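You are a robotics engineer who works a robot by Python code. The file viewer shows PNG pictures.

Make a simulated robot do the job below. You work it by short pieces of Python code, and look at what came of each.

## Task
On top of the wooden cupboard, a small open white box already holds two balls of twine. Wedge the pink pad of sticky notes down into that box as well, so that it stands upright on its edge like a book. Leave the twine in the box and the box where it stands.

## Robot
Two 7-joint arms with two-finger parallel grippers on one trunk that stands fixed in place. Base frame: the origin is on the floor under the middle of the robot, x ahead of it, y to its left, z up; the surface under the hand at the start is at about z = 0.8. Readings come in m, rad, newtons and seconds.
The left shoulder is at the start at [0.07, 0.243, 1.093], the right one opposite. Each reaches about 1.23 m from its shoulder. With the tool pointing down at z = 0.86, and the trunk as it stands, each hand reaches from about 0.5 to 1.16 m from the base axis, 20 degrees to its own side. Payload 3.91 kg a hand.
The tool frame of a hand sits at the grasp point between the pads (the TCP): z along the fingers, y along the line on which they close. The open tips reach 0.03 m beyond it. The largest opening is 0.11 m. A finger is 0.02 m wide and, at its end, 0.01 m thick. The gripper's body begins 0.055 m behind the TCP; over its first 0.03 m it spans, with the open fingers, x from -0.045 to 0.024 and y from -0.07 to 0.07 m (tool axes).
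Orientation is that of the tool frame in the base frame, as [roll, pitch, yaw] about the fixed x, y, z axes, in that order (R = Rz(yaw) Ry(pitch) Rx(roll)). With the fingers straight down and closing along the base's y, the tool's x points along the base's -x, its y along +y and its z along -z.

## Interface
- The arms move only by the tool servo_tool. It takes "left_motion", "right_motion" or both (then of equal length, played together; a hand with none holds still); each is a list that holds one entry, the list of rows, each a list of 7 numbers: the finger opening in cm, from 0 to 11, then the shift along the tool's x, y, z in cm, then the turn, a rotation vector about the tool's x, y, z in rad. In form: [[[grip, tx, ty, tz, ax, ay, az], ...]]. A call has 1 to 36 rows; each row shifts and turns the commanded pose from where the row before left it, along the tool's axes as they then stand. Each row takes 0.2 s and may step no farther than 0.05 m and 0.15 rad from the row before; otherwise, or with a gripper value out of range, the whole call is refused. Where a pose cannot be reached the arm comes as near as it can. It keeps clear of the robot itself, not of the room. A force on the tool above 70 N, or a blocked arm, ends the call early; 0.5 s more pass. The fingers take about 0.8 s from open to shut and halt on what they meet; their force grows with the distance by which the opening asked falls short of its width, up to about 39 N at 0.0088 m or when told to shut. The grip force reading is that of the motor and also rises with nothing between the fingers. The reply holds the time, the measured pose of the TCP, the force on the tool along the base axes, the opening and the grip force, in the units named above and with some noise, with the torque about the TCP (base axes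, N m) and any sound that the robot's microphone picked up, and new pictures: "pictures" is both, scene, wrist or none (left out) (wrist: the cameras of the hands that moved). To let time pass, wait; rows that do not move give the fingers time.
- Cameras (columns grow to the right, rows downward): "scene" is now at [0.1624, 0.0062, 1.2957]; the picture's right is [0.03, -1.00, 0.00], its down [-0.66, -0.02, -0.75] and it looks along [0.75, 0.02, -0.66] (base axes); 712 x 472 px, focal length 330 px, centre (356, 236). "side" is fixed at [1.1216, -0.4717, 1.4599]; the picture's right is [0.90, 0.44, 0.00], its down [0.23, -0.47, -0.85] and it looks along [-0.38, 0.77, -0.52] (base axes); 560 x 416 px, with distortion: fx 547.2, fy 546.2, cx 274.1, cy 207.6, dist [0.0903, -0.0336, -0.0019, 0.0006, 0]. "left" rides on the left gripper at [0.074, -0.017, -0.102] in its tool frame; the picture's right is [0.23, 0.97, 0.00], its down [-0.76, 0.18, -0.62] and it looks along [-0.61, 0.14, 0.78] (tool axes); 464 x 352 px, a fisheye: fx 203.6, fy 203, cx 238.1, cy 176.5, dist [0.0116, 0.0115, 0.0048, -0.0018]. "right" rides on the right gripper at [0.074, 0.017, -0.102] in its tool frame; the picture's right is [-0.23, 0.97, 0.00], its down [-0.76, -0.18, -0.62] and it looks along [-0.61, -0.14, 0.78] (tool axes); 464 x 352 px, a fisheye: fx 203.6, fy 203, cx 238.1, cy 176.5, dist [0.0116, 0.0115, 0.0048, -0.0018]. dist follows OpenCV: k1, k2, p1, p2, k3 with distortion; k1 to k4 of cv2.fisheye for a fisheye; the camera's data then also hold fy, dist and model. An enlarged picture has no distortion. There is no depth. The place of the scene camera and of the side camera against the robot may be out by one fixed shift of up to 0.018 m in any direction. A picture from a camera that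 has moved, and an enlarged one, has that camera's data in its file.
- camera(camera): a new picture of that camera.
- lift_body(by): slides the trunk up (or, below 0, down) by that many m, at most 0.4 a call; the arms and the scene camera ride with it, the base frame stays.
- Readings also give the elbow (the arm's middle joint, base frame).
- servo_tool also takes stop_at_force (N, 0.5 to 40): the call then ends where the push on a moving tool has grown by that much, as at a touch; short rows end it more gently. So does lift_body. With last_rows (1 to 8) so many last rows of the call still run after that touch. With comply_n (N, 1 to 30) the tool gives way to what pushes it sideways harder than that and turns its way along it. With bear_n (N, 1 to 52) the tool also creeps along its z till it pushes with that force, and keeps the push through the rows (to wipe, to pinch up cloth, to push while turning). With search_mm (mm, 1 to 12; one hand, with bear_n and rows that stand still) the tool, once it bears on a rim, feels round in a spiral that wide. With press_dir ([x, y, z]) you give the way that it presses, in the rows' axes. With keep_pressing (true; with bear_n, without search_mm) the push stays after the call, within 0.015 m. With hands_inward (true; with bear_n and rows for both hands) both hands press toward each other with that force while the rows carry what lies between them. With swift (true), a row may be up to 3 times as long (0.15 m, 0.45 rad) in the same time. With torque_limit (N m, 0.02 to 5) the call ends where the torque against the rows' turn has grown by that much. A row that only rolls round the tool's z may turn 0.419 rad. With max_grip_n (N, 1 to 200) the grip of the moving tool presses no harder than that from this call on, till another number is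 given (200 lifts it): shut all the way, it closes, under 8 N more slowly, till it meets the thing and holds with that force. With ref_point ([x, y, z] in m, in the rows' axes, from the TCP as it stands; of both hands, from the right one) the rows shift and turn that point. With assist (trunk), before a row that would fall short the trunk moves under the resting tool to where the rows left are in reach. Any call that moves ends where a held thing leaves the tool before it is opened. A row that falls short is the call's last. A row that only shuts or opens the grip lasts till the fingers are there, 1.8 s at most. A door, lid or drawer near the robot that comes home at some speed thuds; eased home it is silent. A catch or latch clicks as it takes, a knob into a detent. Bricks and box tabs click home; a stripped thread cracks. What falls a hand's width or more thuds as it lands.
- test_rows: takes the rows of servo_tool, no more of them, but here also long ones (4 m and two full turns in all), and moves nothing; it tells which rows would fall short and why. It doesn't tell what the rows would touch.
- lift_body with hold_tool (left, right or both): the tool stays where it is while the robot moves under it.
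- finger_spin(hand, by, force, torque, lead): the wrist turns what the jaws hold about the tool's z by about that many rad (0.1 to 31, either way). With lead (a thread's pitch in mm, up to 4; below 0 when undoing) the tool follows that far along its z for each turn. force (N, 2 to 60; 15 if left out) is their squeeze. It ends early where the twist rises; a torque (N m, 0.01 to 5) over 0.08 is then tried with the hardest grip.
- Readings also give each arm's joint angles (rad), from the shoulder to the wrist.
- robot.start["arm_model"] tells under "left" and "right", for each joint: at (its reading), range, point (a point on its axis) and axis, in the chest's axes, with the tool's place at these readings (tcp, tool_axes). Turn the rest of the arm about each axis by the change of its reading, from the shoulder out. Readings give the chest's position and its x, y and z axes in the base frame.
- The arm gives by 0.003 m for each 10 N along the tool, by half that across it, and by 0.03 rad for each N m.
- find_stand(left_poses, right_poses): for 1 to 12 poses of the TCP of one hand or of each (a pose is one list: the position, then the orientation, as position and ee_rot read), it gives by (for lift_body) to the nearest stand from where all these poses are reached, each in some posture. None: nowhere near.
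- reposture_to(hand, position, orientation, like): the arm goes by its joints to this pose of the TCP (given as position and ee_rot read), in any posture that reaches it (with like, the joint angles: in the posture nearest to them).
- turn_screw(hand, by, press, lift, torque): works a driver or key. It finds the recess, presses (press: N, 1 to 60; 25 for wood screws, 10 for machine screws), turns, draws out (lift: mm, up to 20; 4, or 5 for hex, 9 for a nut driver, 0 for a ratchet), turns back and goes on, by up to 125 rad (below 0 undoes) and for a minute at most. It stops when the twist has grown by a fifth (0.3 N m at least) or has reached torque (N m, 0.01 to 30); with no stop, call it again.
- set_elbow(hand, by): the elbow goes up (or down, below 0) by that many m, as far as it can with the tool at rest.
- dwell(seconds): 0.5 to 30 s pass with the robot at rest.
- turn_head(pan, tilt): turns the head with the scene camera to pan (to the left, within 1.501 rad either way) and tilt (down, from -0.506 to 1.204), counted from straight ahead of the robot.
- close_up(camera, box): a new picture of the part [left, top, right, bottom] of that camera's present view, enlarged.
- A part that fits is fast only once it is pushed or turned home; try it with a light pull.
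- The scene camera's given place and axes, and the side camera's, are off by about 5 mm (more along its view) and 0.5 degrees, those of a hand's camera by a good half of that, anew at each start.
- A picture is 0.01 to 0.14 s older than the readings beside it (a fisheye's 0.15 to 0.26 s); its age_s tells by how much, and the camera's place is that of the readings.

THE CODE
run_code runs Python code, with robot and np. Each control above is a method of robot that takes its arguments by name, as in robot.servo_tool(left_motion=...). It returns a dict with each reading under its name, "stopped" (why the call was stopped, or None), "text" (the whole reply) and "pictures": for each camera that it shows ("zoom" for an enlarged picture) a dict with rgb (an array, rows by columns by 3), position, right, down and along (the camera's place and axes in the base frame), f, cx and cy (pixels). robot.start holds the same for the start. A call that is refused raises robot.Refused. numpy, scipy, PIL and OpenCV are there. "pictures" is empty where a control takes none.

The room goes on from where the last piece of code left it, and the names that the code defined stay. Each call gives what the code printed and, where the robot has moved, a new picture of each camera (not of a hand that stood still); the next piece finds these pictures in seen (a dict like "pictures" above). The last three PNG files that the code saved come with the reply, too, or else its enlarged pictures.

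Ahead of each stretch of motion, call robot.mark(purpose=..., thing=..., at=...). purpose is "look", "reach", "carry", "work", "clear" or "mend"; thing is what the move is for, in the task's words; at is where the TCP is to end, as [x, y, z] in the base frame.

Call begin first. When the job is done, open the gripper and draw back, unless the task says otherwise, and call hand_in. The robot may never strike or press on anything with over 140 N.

Request:
begin()

```text
The code runs in /workdir/runs/start0.
time_s: 0.0
left_position: [0.6763, 0.6056, 1.0993]
left_ee_rot: [3.14, -0.003, -3.141]
left_wrist_force: [0.4, -0.6, -0.6]
left_wrist_torque: [0.02, -0.01, 0.02]
left_finger_gap: 0.1098
left_grasp_force: 0.0
left_joint angles: [1.367, 1.307, -0.929, 1.751, 1.593, -2.012, 0.429]
left_elbow: [0.2402, 0.7563, 1.0798]
right_position: [0.8246, -0.1757, 1.0728]
right_ee_rot: [-3.14, -0.002, 3.141]
right_wrist_force: [-0.7, 0.0, -0.2]
right_wrist_torque: [0.01, -0.01, -0.03]
right_finger_gap: 0.1098
right_grasp_force: 0.0
right_joint angles: [1.45, 0.62, -1.056, 1.635, 1.485, -2.014, 0.969]
right_elbow: [0.5246, -0.531, 1.057]
trunk travel left (down, up): [-0.538, 0.402]
chest position: [0.0095, 0.0024, 1.093]
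chest axes: [[1.0, -0.0004, -0.0092], [0.0004, 1.0, -0.0026], [0.0092, 0.0025, 1.0]]
head pan, tilt: [0.03, 0.717]
at 0 s; pictures: scene, right, left, side
```

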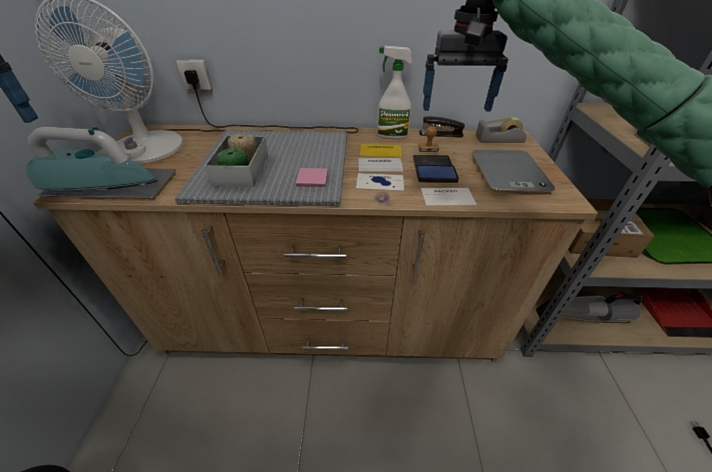

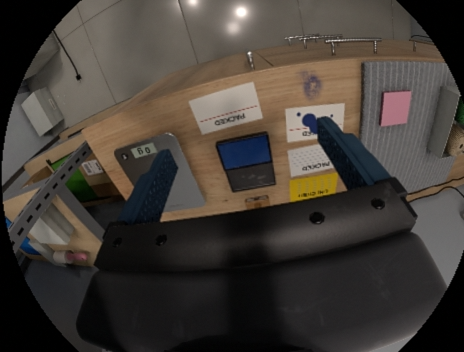

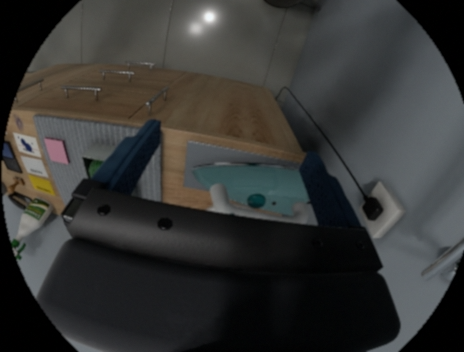

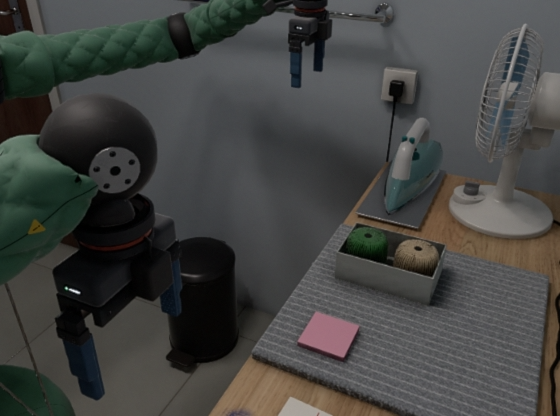

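```python
from PIL import Image
import cv2, json
print({k:(type(v)) for k,v in robot.start.items()})
for k,p in robot.start['pictures'].items():
    print(k,{a:b for a,b in p.items() if a!='rgb'})
z1=robot.close_up(camera='scene',box=[190,115,350,220])
z2=robot.close_up(camera='side',box=[320,205,460,310])
z3=robot.close_up(camera='side',box=[280,295,380,370])
for i,z in enumerate([z1,z2,z3]):
    p=z['pictures']['zoom']; print({a:b for a,b in p.items() if a!='rgb'},p['rgb'].shape)
    Image.fromarray(p['rgb']).save(f'z{i}.png')
```

```text
{'stopped': <class 'NoneType'>, 'text': <class 'str'>, 'time_s': <class 'float'>, 'left_position': <class 'list'>, 'left_ee_rot': <class 'list'>, 'left_wrist_force': <class 'list'>, 'left_wrist_torque': <class 'list'>, 'left_finger_gap': <class 'float'>, 'left_grasp_force': <class 'float'>, 'left_joint angles': <class 'list'>, 'left_elbow': <class 'list'>, 'right_position': <class 'list'>, 'right_ee_rot': <class 'list'>, 'right_wrist_force': <class 'list'>, 'right_wrist_torque': <class 'list'>, 'right_finger_gap': <class 'float'>, 'right_grasp_force': <class 'float'>, 'right_joint angles': <class 'list'>, 'right_elbow': <class 'list'>, 'trunk travel left (down, up)': <class 'list'>, 'chest position': <class 'list'>, 'chest axes': <class 'list'>, 'head pan, tilt': <class 'list'>, 'pictures': <class 'dict'>, 'arm_model': <class 'dict'>}
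scene {'position': array([0.1624, 0.0062, 1.2957]), 'right': array([ 0.0288, -0.9996,  0.0023]), 'down': array([-0.6635, -0.0209, -0.7479]), 'along': array([ 0.7476,  0.0201, -0.6638]), 'f': 329.5, 'cx': 356.0, 'cy': 236.0, 'age_s': 0.023}
right {'position': array([ 0.7513, -0.1584,  1.1741]), 'right': array([ 2.273e-01,  9.739e-01, -4.000e-04]), 'down': array([ 0.7629, -0.1778,  0.6216]), 'along': array([ 0.6052, -0.1416, -0.7834]), 'f': 203.6, 'cx': 238.1, 'cy': 176.5, 'fy': 203.0, 'dist': array([ 0.0116,  0.0115,  0.0048, -0.0018]), 'model': 'fisheye', 'age_s': 0.203}
left {'position': array([0.603 , 0.5873, 1.2019]), 'right': array([-2.263e-01,  9.740e-01, -1.000e-04]), 'down': array([0.7624, 0.1771, 0.6225]), 'along': array([ 0.6063,  0.1408, -0.7826]), 'f': 203.6, 'cx': 238.1, 'cy': 176.5, 'fy': 203.0, 'dist': array([ 0.0116,  0.0115,  0.0048, -0.0018]), 'model': 'fisheye', 'age_s': 0.194}
side {'position': array([ 1.1216, -0.4717,  1.4599]), 'right': array([0.8982, 0.4396, 0.    ]), 'down': array([ 0.2286, -0.467 , -0.8542]), 'along': array([-0.3755,  0.7672, -0.52  ]), 'f': 547.2, 'cx': 274.1, 'cy': 207.6, 'fy': 546.2, 'dist': array([ 0.0903, -0.0336, -0.0019,  0.0006,  0.    ]), 'model': 'radial', 'age_s': 0.024}
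{'position': array([0.1624, 0.0062, 1.2957]), 'right': array([ 0.0288, -0.9996,  0.0023]), 'down': array([-0.6635, -0.0209, -0.7479]), 'along': array([ 0.7476,  0.0201, -0.6638]), 'f': 1466.2, 'cx': 738.7, 'cy': 540.8, 'age_s': 0.023} (472, 712, 3)
{'position': array([ 1.1216, -0.4717,  1.4599]), 'right': array([0.8982, 0.4396, 0.    ]), 'down': array([ 0.2286, -0.467 , -0.8542]), 'along': array([-0.3755,  0.7672, -0.52  ]), 'f': 2157.3, 'cx': -173.0, 'cy': 10.2, 'age_s': 0.024} (414, 560, 3)
{'position': array([ 1.1216, -0.4717,  1.4599]), 'right': array([0.8982, 0.4396, 0.    ]), 'down': array([ 0.2286, -0.467 , -0.8542]), 'along': array([-0.3755,  0.7672, -0.52  ]), 'f': 3035.4, 'cx': -28.3, 'cy': -483.6, 'age_s': 0.024} (414, 560, 3)
at 0 s; pictures: z0.png, z1.png, z2.png
```

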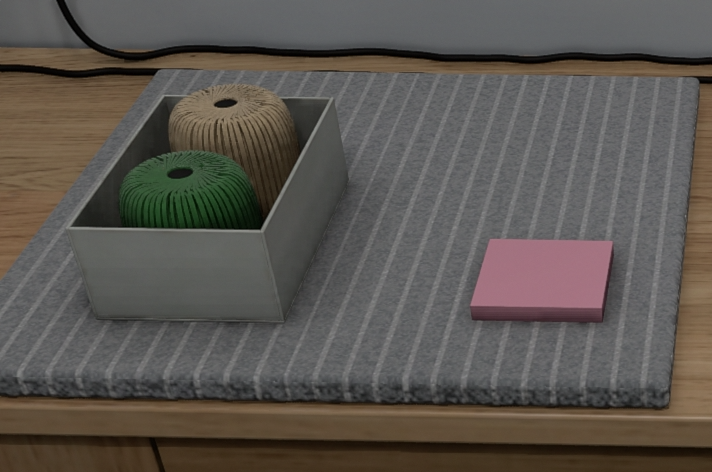

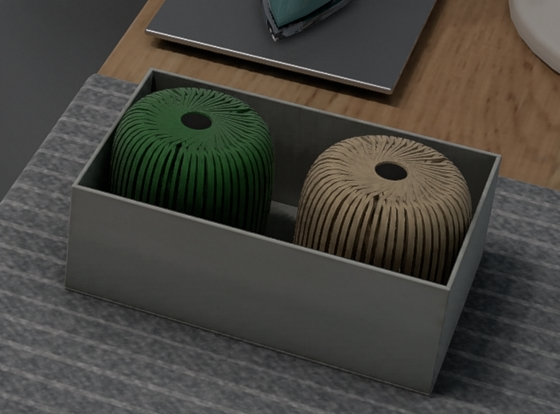

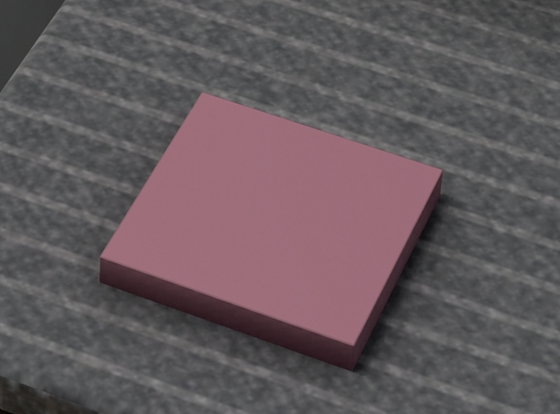

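```python
Z=[z['pictures']['zoom'] for z in (z1,z2,z3)]
def ray(p,u,v):
    if p.get('model')=='fisheye':
        K=np.array([[p['f'],0,p['cx']],[0,p['fy'],p['cy']],[0,0,1]])
        x,y=cv2.fisheye.undistortPoints(np.array([[[u,v]]],float),K,np.array(p['dist']))[0,0]
    elif p.get('model')=='radial':
        K=np.array([[p['f'],0,p['cx']],[0,p['fy'],p['cy']],[0,0,1]])
        x,y=cv2.undistortPoints(np.array([[[u,v]]],float),K,np.array(p['dist']))[0,0]
    else:
        x=(u-p['cx'])/p['f'];y=(v-p['cy'])/p['f']
    d=p['along']+x*p['right']+y*p['down']
    return np.array(p['position']),d/np.linalg.norm(d)
def tri(*rs):
    A=np.zeros((3,3));b=np.zeros(3)
    for o,d in rs:
        M=np.eye(3)-np.outer(d,d);A+=M;b+=M@o
    X=np.linalg.solve(A,b)
    return X,[np.linalg.norm(np.cross(X-o,d)) for o,d in rs]
def atz(r,z):
    o,d=r;return o+d*(z-o[2])/d[2]
np.set_printoptions(precision=4,suppress=True)
pairs={'box near-left':((69,228),1,(152,70)),'box near-right':((263,230),1,(74,185)),'box far-right':((333,98),1,(448,287)),'box far-left':((165,96),1,(500,155)),
'box bot near-right':((283,321),1,(66,289)),'box bot far-right':((348,180),1,(431,392)),
'green hole':((180,173),1,(196,121)),'tan hole':((226,103),1,(391,170)),
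'pad near-left':((472,305),2,(202,94)),'pad near-right':((604,308),2,(100,258)),'pad far-right':((613,241),2,(355,346)),'pad far-left':((489,239),2,(443,171)),
'pad bot near-right':((602,321),2,(101,283))}
for k,(a,i,b) in pairs.items():
    print(k,tri(ray(Z[0],*a),ray(Z[i],*b)))
Image.fromarray(robot.start['pictures']['right']['rgb']).resize((1392,1056),Image.LANCZOS).save('r.png')
print(robot.start['arm_model'])
```

```text
box near-left (array([0.8742, 0.3969, 0.8848]), [np.float64(0.00039902110963099677), np.float64(0.0003990211096310965)])
box near-right (array([0.8739, 0.2885, 0.8858]), [np.float64(0.00028570573388355644), np.float64(0.00028570573388341316)])
box far-right (array([1.0417, 0.2895, 0.8853]), [np.float64(0.00017309323648774893), np.float64(0.00017309323648778167)])
box far-left (array([1.042 , 0.3979, 0.8849]), [np.float64(8.083599603409138e-05), np.float64(8.083599603418544e-05)])
box bot near-right (array([0.8738, 0.2891, 0.8261]), [np.float64(0.0008207794639327861), np.float64(0.0008207794639328302)])
box bot far-right (array([1.0429, 0.2903, 0.8271]), [np.float64(0.00035342515633566), np.float64(0.0003534251563354457)])
green hole (array([0.9125, 0.3434, 0.899 ]), [np.float64(0.0005334794290663239), np.float64(0.0005334794290664553)])
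tan hole (array([1.0026, 0.3436, 0.8992]), [np.float64(0.00029152852898740286), np.float64(0.00029152852898748987)])
pad near-left (array([0.8803, 0.1796, 0.8356]), [np.float64(0.00025208766364987384), np.float64(0.00025208766364983367)])
pad near-right (array([0.8802, 0.1036, 0.8355]), [np.float64(0.0001671652890675336), np.float64(0.00016716528906742895)])
pad far-right (array([0.9561, 0.1052, 0.835 ]), [np.float64(0.0002830894766163567), np.float64(0.0002830894766164315)])
pad far-left (array([0.9559, 0.1814, 0.8347]), [np.float64(0.0006250502122282708), np.float64(0.0006250502122281918)])
pad bot near-right (array([0.8807, 0.1048, 0.8257]), [np.float64(0.0005898954803414397), np.float64(0.0005898954803413821)])
{'left': {'at': [1.36712, 1.3076, -0.92886, 1.75074, 1.59314, -2.01149, 0.4297], 'range': [[-1.15192, 2.96706], [-0.40143, 2.56563], [-2.56563, 2.56563], [0.03491, 2.51327], [-2.86234, 2.86234], [-2.00713, 2.00713], [-3.00197, 3.00197]], 'point': [[0.0599, 0.1531, 0.0017], [0.0599, 0.2397, 0.0019], [0.1014, 0.3964, -0.0058], [0.2304, 0.7542, -0.0077], [0.3757, 0.7275, 0.0636], [0.6523, 0.5988, 0.2126], [0.6532, 0.5991, 0.1576]], 'axis': [[0.0, -1.0, -0.0026], [0.1932, -0.0025, 0.9811], [-0.2553, -0.9657, 0.0478], [0.4124, -0.1535, -0.898], [-0.8147, 0.379, -0.4389], [-0.4168, -0.9089, -0.0112], [-0.0171, -0.0045, 0.9998]], 'slides': [False, False, False, False, False, False, False], 'tcp': [0.6555, 0.5997, 0.0226], 'tool_axes': [[-0.9999, 0.0005, -0.0171], [0.0004, 1.0, 0.0045], [0.0171, 0.0045, -0.9998]]}, 'right': {'at': [1.45002, 0.62012, -1.0554, 1.63572, 1.48615, -2.01394, 0.96953], 'range': [[-1.15192, 2.96706], [-0.40143, 2.56563], [-2.56563, 2.56563], [0.03491, 2.51327], [-2.86234, 2.86234], [-2.00713, 2.00713], [-3.00197, 3.00197]], 'point': [[0.0599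, -0.1587, 0.0009], [0.06, -0.2453, 0.0007], [0.1912, -0.3395, -0.0143], [0.518, -0.5332, -0.033], [0.6298, -0.4343, 0.035], [0.8008, -0.182, 0.1845], [0.8017, -0.1818, 0.1295]], 'axis': [[0.0, -1.0, -0.0026], [-0.1114, 0.0025, -0.9938], [0.8087, -0.5809, -0.0921], [-0.1878, -0.4034, 0.8956], [0.5038, 0.7432, 0.4404], [0.8243, -0.5661, 0.0124], [0.0174, 0.0036, -0.9998]], 'slides': [False, False, False, False, False, False, False], 'tcp': [0.8041, -0.1814, -0.0055], 'tool_axes': [[-0.9998, 0.0004, -0.0174], [0.0004, 1.0, 0.0036], [0.0174, 0.0036, -0.9998]]}}
at 0 s; pictures: r.png
```

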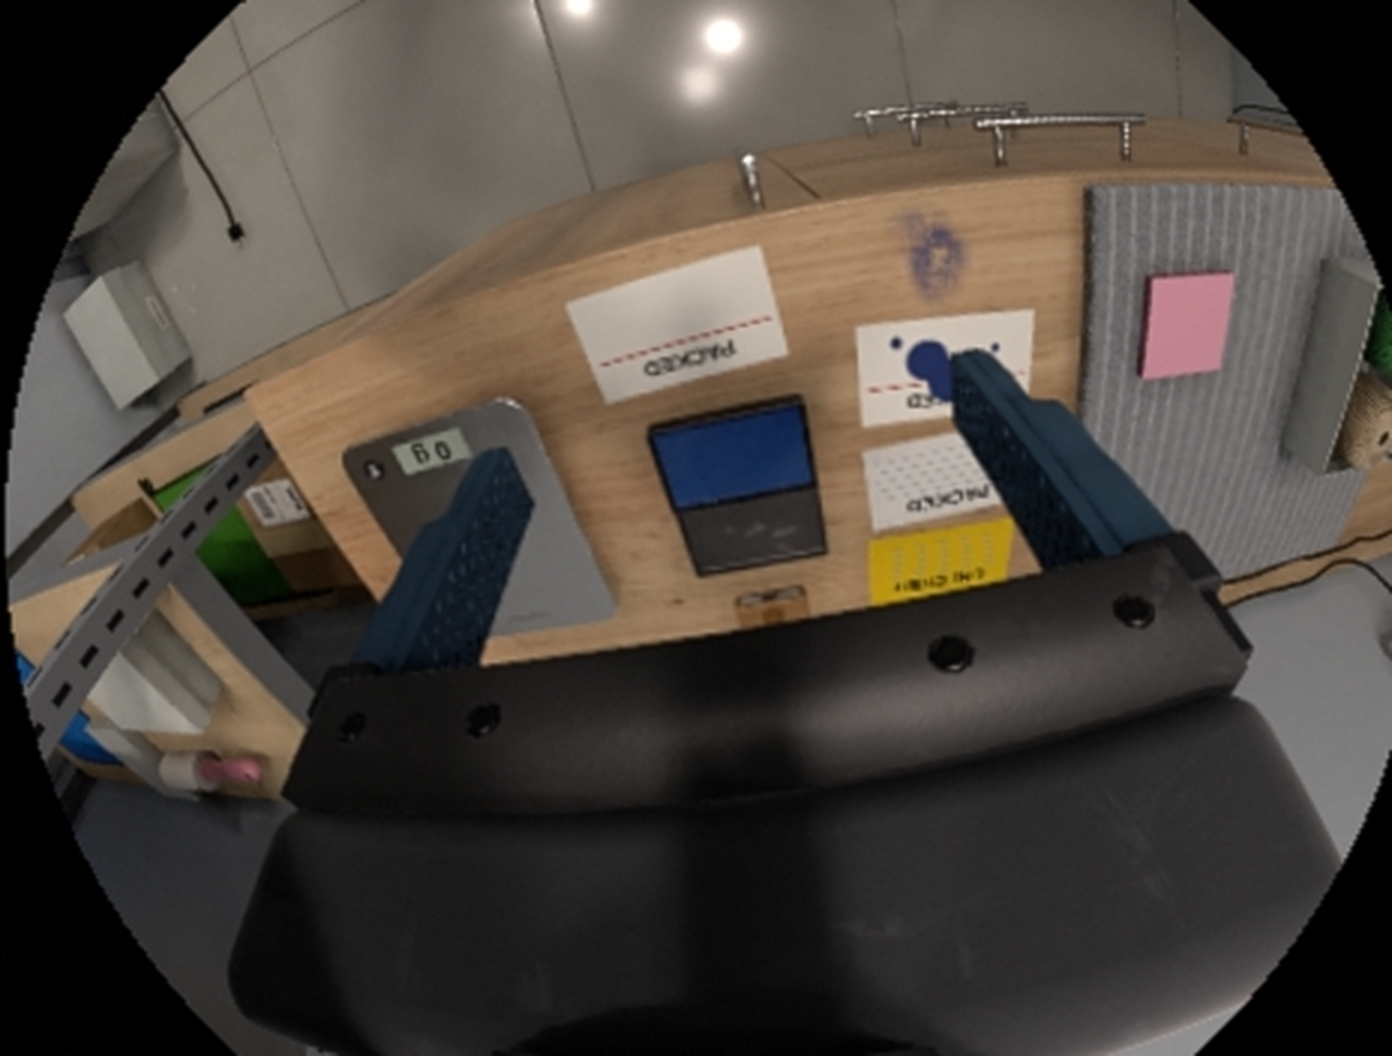

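```python
a=robot.close_up(camera='right',box=[360,60,464,165])['pictures']['zoom']
b=robot.close_up(camera='left',box=[30,110,130,200])['pictures']['zoom']
c=robot.close_up(camera='side',box=[345,218,440,288])['pictures']['zoom']
for n,p in zip('abc',(a,b,c)):
    print({k:v for k,v in p.items() if k!='rgb'},p['rgb'].shape)
    Image.fromarray(p['rgb']).resize((p['rgb'].shape[1]*2,p['rgb'].shape[0]*2),Image.LANCZOS).save(n+'.png')
ZA,ZB,ZC=a,b,c
```

```text
{'position': array([ 0.7513, -0.1584,  1.1741]), 'right': array([ 0.2273,  0.9739, -0.0004]), 'down': array([ 0.7629, -0.1778,  0.6216]), 'along': array([ 0.6052, -0.1416, -0.7834]), 'f': 223.0, 'cx': -14.4, 'cy': 478.1, 'age_s': 0.203} (464, 464, 3)
{'position': array([0.603 , 0.5873, 1.2019]), 'right': array([-0.2263,  0.974 , -0.0001]), 'down': array([0.7624, 0.1771, 0.6225]), 'along': array([ 0.6063,  0.1408, -0.7826]), 'f': 444.2, 'cx': 724.4, 'cy': 308.8, 'age_s': 0.194} (464, 464, 3)
{'position': array([ 1.1216, -0.4717,  1.4599]), 'right': array([0.8982, 0.4396, 0.    ]), 'down': array([ 0.2286, -0.467 , -0.8542]), 'along': array([-0.3755,  0.7672, -0.52  ]), 'f': 3235.9, 'cx': -415.5, 'cy': -61.8, 'age_s': 0.024} (414, 560, 3)
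at 0 s; pictures: a.png, b.png, c.png
```

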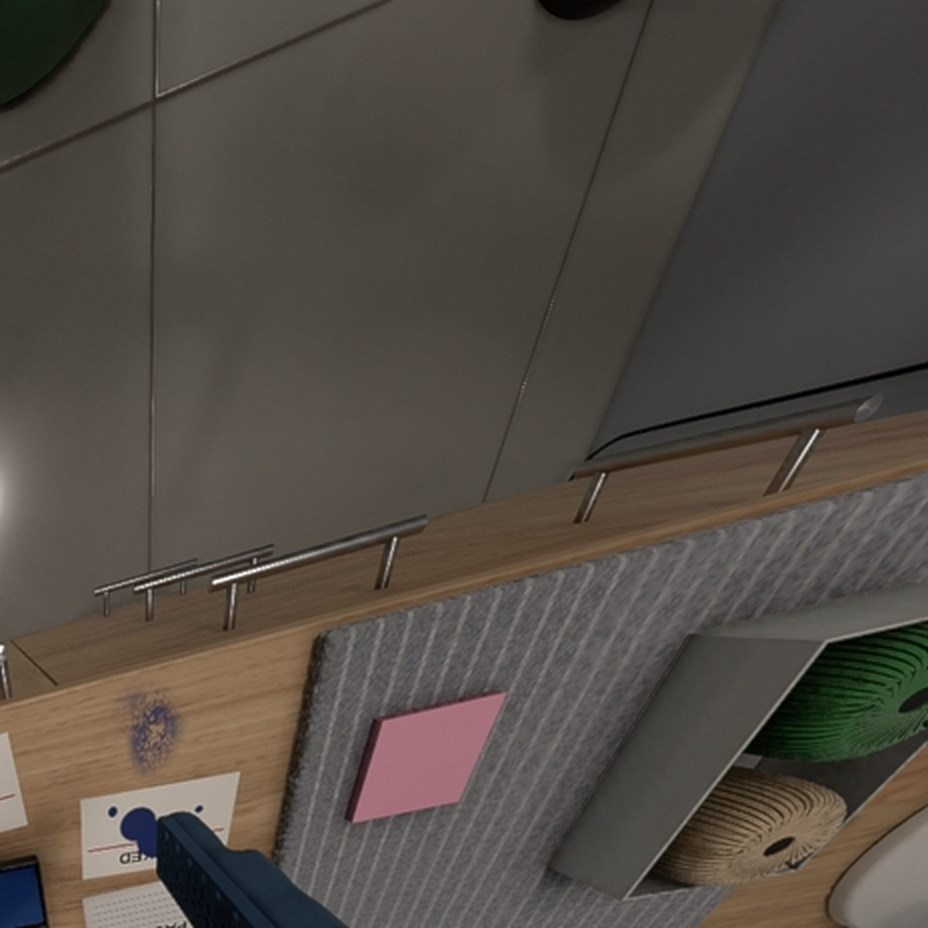

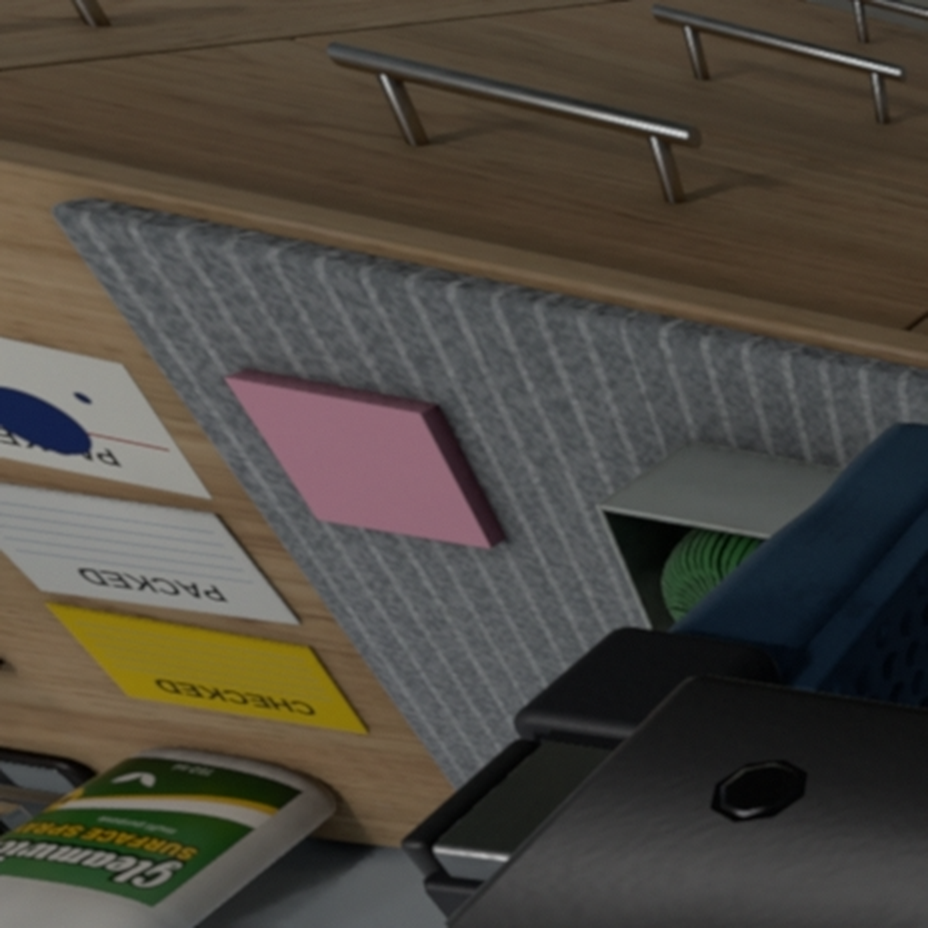

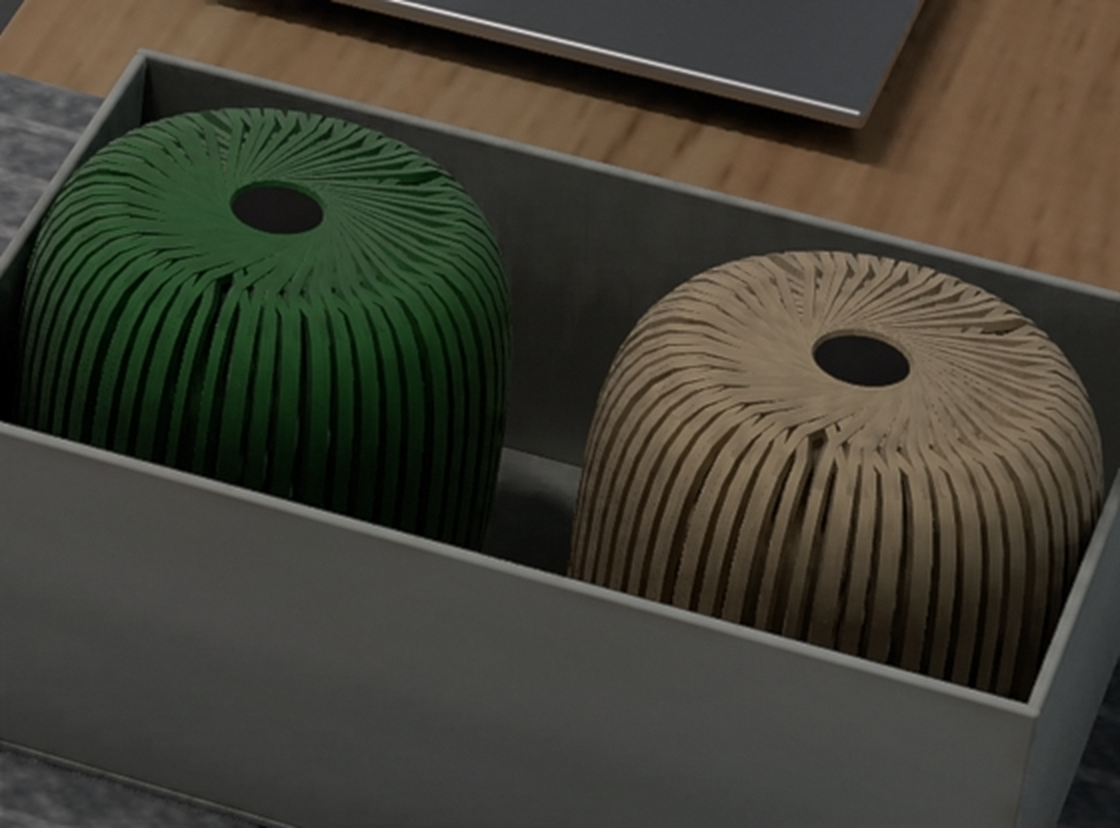

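```python
h=lambda u,v:((u+.5)/2-.5,(v+.5)/2-.5)
P={'pad near-right':((381,719),(226,379)),'pad near-left':((507,692),(421,413)),'pad far-left':((458,801),(490,547)),'pad far-right':((353,822),(317,519)),'box near-right':((826,642),(601,508)),'box bot near-right':((693,634),(689,445))}
for k,(a,b) in P.items():
    X,e=tri(ray(ZA,*h(*a)),ray(ZB,*h(*b)))
    s=pairs[k]; S,_=tri(ray(Z[0],*s[0]),ray(Z[s[1]],*s[2]))
    print(k,X,round(e[0],4),X-S)
# ball silhouettes: distance from vertical axis to silhouette ray
def dax(r,c):
    o,d=r;n=np.array([d[1],-d[0]]);n/=np.linalg.norm(n)
    t=((np.array(c)-o[:2])@d[:2])/(d[:2]@d[:2])
    return (np.array(c)-o[:2])@n,(o+t*d)[2]
for uv in [(510,330),(505,420),(486,540),(22,330),(19,410)]: print('g',dax(ray(ZC,*h(*uv)),(0.9125,0.3434)))
for uv in [(600,380),(582,460),(569,570),(1102,450)]: print('t',dax(ray(ZC,*h(*uv)),(1.0026,0.3436)))
```

```text
pad near-right [0.8781 0.1023 0.8321] 0.0019 [-0.0021 -0.0013 -0.0034]
pad near-left [0.8781 0.1778 0.8325] 0.0008 [-0.0021 -0.0018 -0.0031]
pad far-left [0.9523 0.1773 0.8327] 0.0007 [-0.0036 -0.0042 -0.0021]
pad far-right [0.9519 0.1033 0.8334] 0.0009 [-0.0041 -0.0019 -0.0015]
box near-right [0.8728 0.2854 0.8815] 0.0012 [-0.0012 -0.0031 -0.0043]
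box bot near-right [0.8722 0.2847 0.8253] 0.0019 [-0.0016 -0.0044 -0.0009]
g (np.float64(-0.037037005026573845), np.float64(0.8820932340930334))
g (np.float64(-0.038069087591606134), np.float64(0.8652131168307478))
g (np.float64(-0.03759510893946501), np.float64(0.8418395518755777))
g (np.float64(0.037296095380547574), np.float64(0.8714408326847035))
g (np.float64(0.036718344742330274), np.float64(0.8560263169407438))
t (np.float64(0.03706225734885382), np.float64(0.8874909107148684))
t (np.float64(0.03804540448125166), np.float64(0.8723865815017867))
t (np.float64(0.03767950795204404), np.float64(0.8514977711786186))
t (np.float64(-0.036009957947865726), np.float64(0.8907856208726814))
at 0 s; pictures: none, as the robot has not moved
```

```python
a=robot.close_up(camera='side',box=[20,230,240,410])['pictures']['zoom']
b=robot.close_up(camera='scene',box=[400,0,540,120])['pictures']['zoom']
c=robot.close_up(camera='side',box=[255,0,375,95])['pictures']['zoom']
for n,p in zip('abc',(a,b,c)):
    Image.fromarray(p['rgb']).resize((p['rgb'].shape[1]*2,p['rgb'].shape[0]*2),Image.LANCZOS).save(n+'.png')
FA,FB,FC=a,b,c
from scipy.spatial.transform import Rotation as Rot, Slerp
def Rgrasp(th,yaw=0):
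    z=np.array([0,np.sin(th),-np.cos(th)]);x=np.array([0,np.cos(th),np.sin(th)])
    return Rot.from_euler('z',yaw)*Rot.from_matrix(np.c_[x,np.cross(z,x),z])
def Rins(al,yaw=0):
    z=np.array([np.sin(al),0,-np.cos(al)]);x=np.array([-np.cos(al),0,-np.sin(al)])
    return Rot.from_euler('z',yaw)*Rot.from_matrix(np.c_[x,np.cross(z,x),z])
th=np.radians(50)
poses=[[0.916,0.095,0.85,*Rgrasp(th).as_euler('xyz')],[0.937,0.341,1.0,*Rins(np.pi/2-th).as_euler('xyz')],[0.937,0.341,0.905,*Rins(np.pi/2-th).as_euler('xyz')]]
print(robot.find_stand(right_poses=[[float(v) for v in p] for p in poses])['text'])
```

```text
by: 0.0
at 0 s; pictures: scene, side, a.png, b.png, c.png
```

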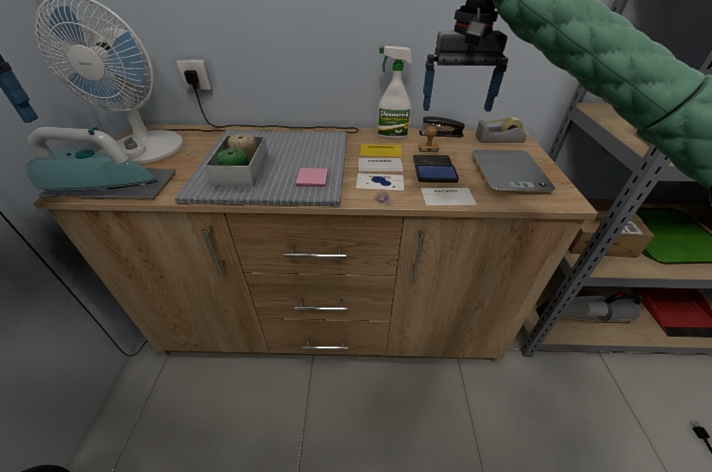

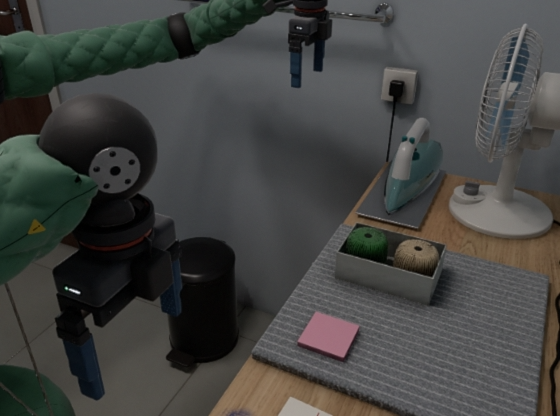

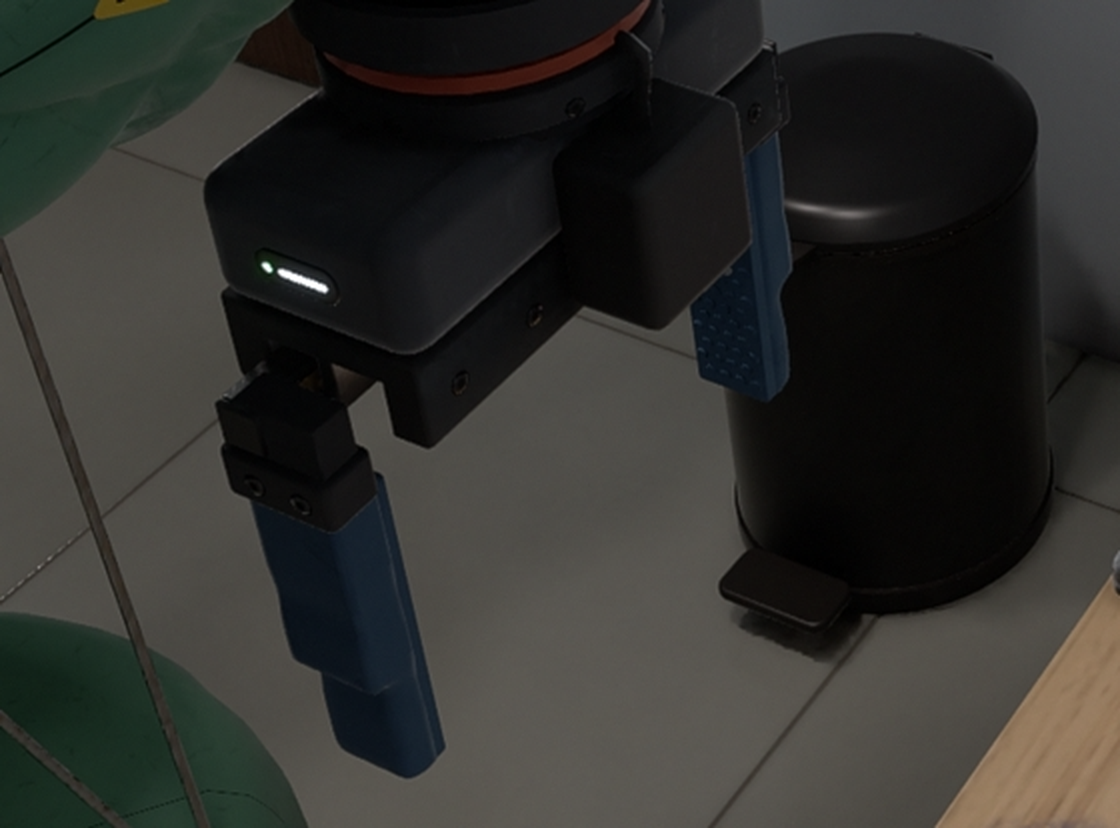

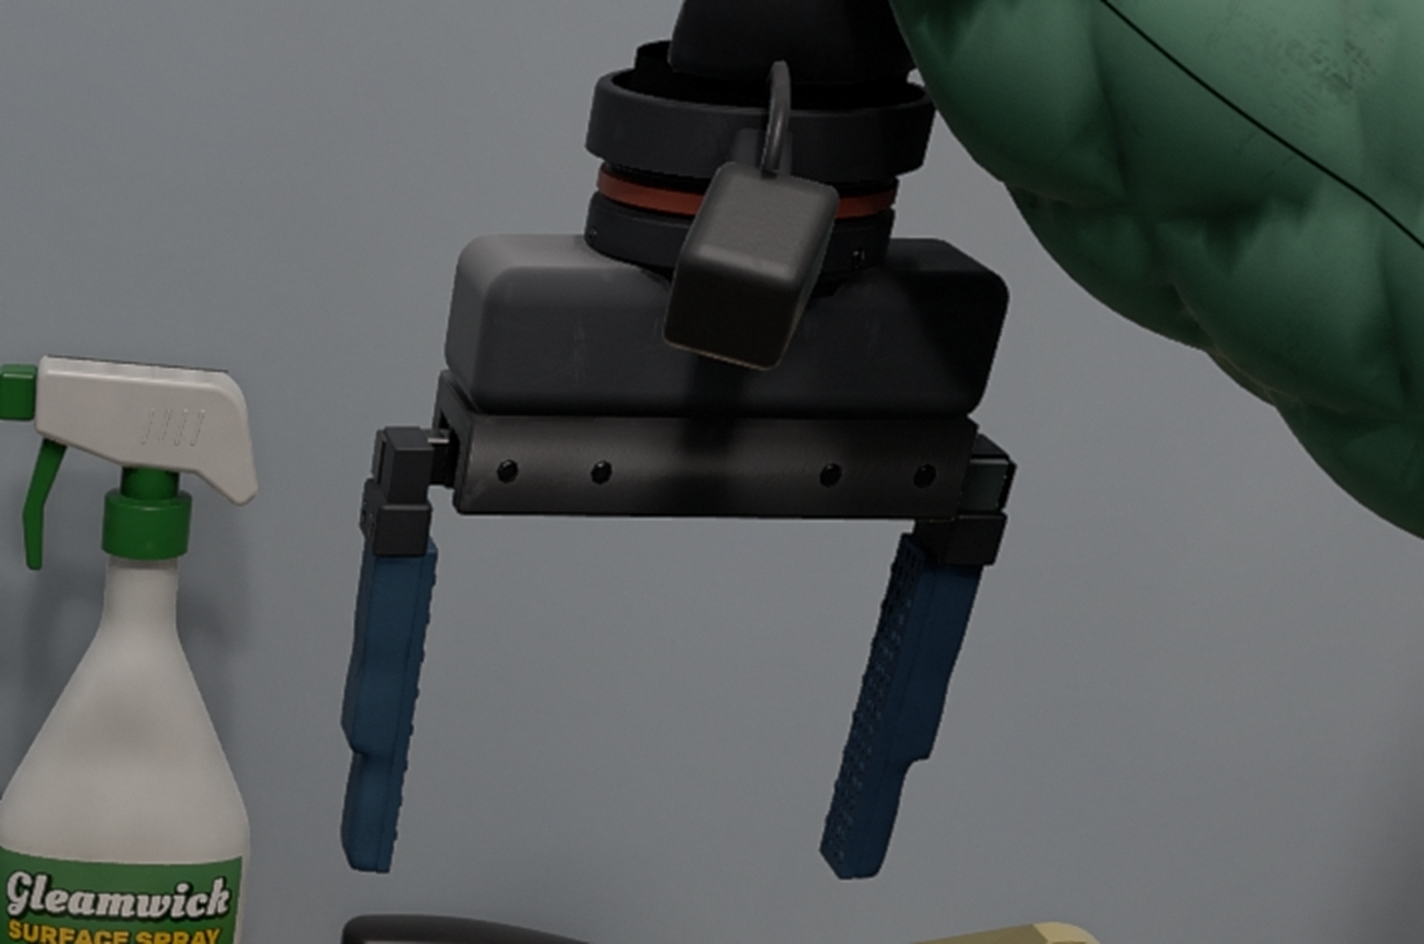

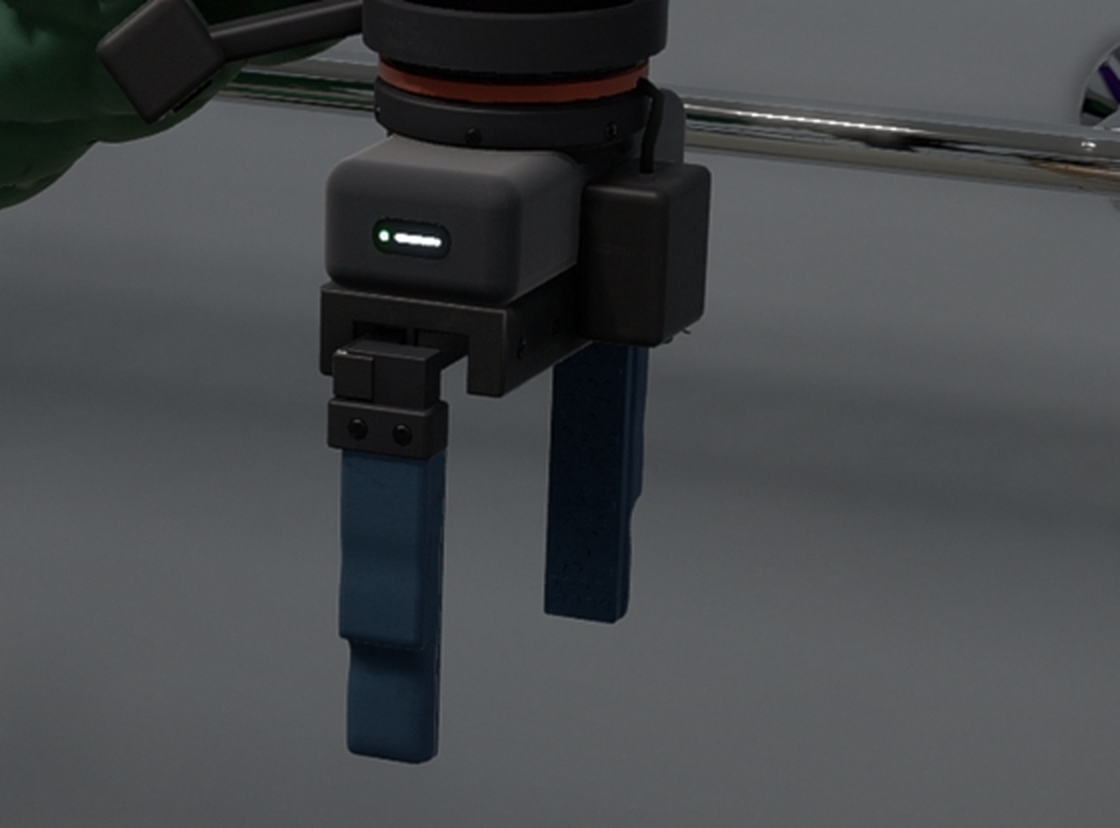

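```python
def proj(p,X):
    d=np.array(X)-p['position'];z=d@p['along']
    return np.array([p['cx']+p['f']*(d@p['right'])/z,p['cy']+p['f']*(d@p['down'])/z])
def pose(r): return np.array(r['right_position']),Rot.from_euler('xyz',r['right_ee_rot'])
def torows(p0,R0,seq):
    rows=[]
    for g,p,R in seq:
        rows.append([float(g),*map(float,R0.inv().apply(p-p0)*100),*map(float,(R0.inv()*R).as_rotvec())]);p0,R0=p,R
    return rows
def bez(pts,s):
    pts=[np.array(p,float) for p in pts]
    while len(pts)>1: pts=[(1-s)*a+s*b for a,b in zip(pts,pts[1:])]
    return pts[0]
sm=lambda t:(lambda t:t*t*(3-2*t))(np.clip(t,0,1))
def rint(R0,R1,s): return R0*Rot.from_rotvec((R0.inv()*R1).as_rotvec()*s)
def chk(rows):
    a=np.array(rows);print('max step',np.linalg.norm(a[:,1:4],axis=1).max(),np.linalg.norm(a[:,4:],axis=1).max())
p0,R0=pose(robot.start)
for sx in(1,-1):
  for sy in (1,-1):
    X=p0+R0.apply([0.01*sx,0.055*sy,0.03]);print(sx,sy,proj(FA,X)*2+.5,proj(FB,X)*2+.5)
Rg=Rgrasp(th,np.radians(1.0))
corner=np.array([-0.01,0,0.03])
pg=np.array([0.916,0.1125,0.824])-Rg.apply(corner)
ppre=pg+[0,-0.005,0.03]
N=20
seq=[(11-1.2*sm(i/N),bez([p0,(p0+ppre)/2+[0,0.05,0.04],ppre],sm(i/N)),rint(R0,Rg,sm(i/N))) for i in range(1,N+1)]
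rows1=torows(p0,R0,seq);chk(rows1);print(pg,ppre)
print(robot.test_rows(right_motion=[rows1])['text'])
Ri=Rins(np.pi/2-th)
seq2=seq+[(9.8,pg,Rg),(9.8,pg+[0,0,0.08],Rg),(9.8,np.array([0.937,0.341,1.0]),Ri),(9.8,np.array([0.937,0.341,0.905]),Ri)]
print(robot.test_rows(right_motion=[torows(p0,R0,seq2)])['text'])
```

```text
1 1 [705.7347 412.3094] [391.6388 900.9764]
1 -1 [384.6288 747.6347] [831.7973 906.2933]
-1 1 [775.933  438.5027] [381.0038 871.0415]
-1 -1 [461.7378 783.1047] [811.2183 876.1318]
max step 2.5688424165663464 0.129702624955736
[0.9163 0.0959 0.8509] [0.9163 0.0909 0.8809]
every row is in reach
every row is in reach
at 0 s; pictures: scene, side
```

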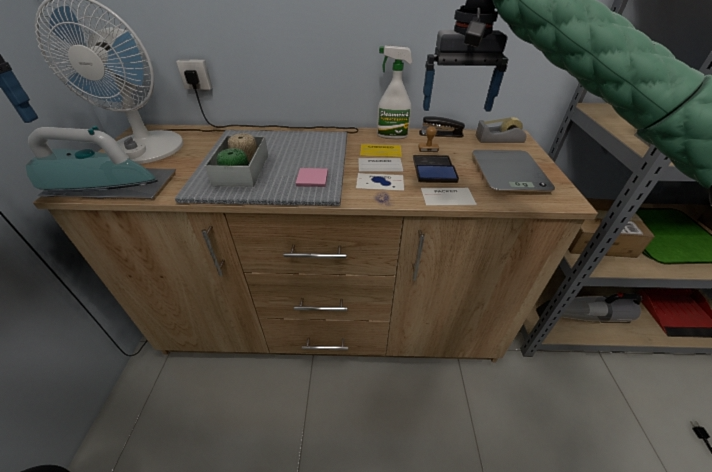

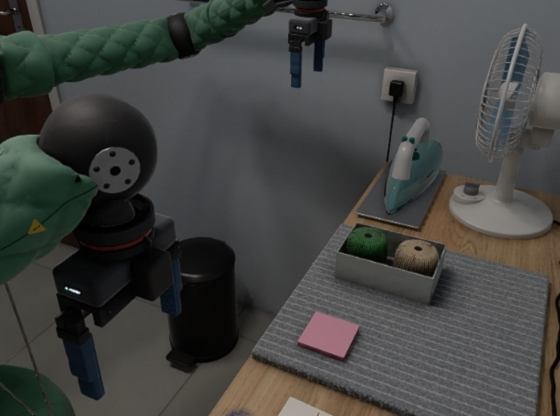

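```python
robot.mark(purpose='reach',thing='pink pad of sticky notes',at=[float(v) for v in pg])
r=robot.servo_tool(right_motion=[rows1]);print(r['text'])
def save(n,p,k=2): Image.fromarray(p['rgb']).resize((p['rgb'].shape[1]*k,p['rgb'].shape[0]*k),Image.LANCZOS).save(n+'.png')
def zoom(cam,box): return robot.close_up(camera=cam,box=box)['pictures']['zoom']
A=zoom('right',[120,20,350,230]);save('a',A)
B=zoom('scene',[280,140,380,206]);save('b',B)
```

```text
time_s: 5.1
left_position: [0.676, 0.6058, 1.0991]
left_ee_rot: [3.142, -0.003, 3.141]
left_wrist_force: [0.2, -1.2, -0.1]
left_wrist_torque: [-0.01, 0.01, 0.0]
left_finger_gap: 0.1098
left_grasp_force: 0.1
left_joint angles: [1.361, 1.306, -0.922, 1.752, 1.593, -2.016, 0.433]
left_elbow: [0.2397, 0.7567, 1.078]
right_position: [0.9155, 0.0906, 0.8824]
right_ee_rot: [3.139, -0.876, 1.587]
right_wrist_force: [0.2, -0.4, 0.3]
right_wrist_torque: [0.04, 0.0, 0.01]
right_finger_gap: 0.0999
right_grasp_force: 0.0
right_joint angles: [1.255, 0.391, -1.206, 1.344, 1.834, -1.072, 2.311]
right_elbow: [0.5615, -0.4173, 0.9489]
right joints allow a turn about the tool's z of: [0.698, -5.236]
trunk travel left (down, up): [-0.538, 0.402]
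chest position: [0.0108, 0.0038, 1.093]
chest axes: [[1.0, 0.0, -0.0097], [0.0, 1.0, -0.0036], [0.0097, 0.0036, 0.9999]]
head pan, tilt: [0.03, 0.717]
at 5 s; pictures: scene, right, side, a.png, b.png
```

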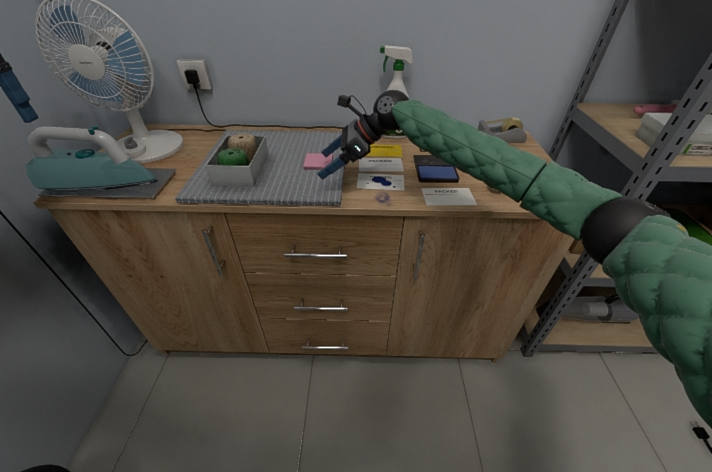

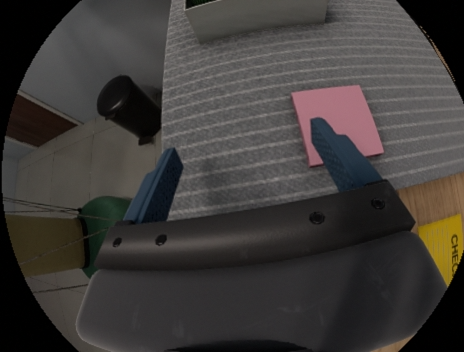

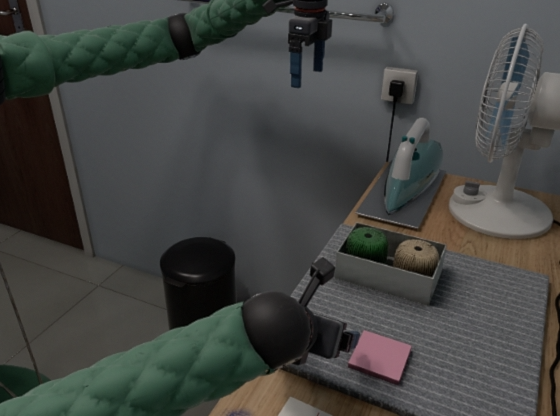

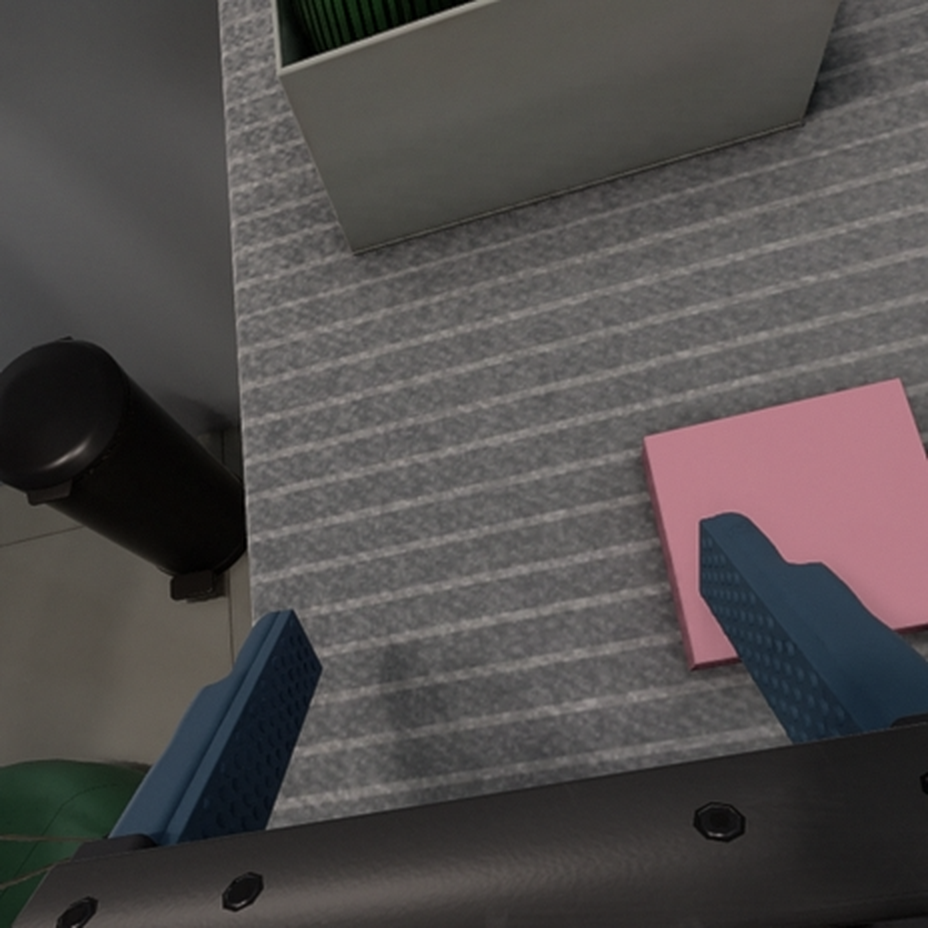

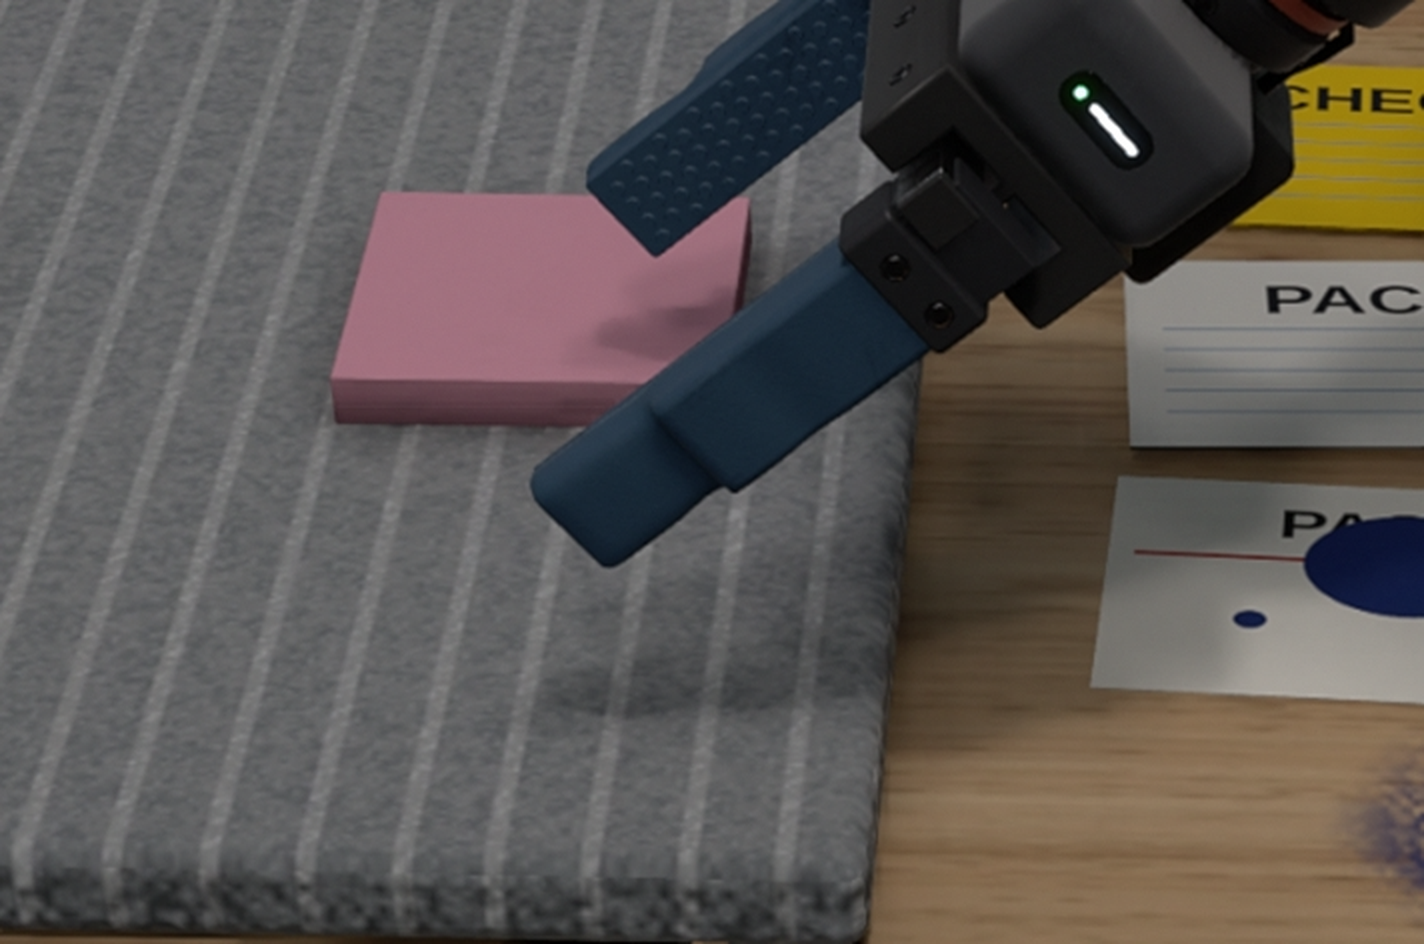

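```python
A=zoom('right',[180,0,400,200]);save('a',A)
B=zoom('scene',[190,115,350,220]);save('b',B)
C=zoom('side',[290,210,470,400]);save('c',C)
```

```text
at 5 s; pictures: a.png, b.png, c.png
```

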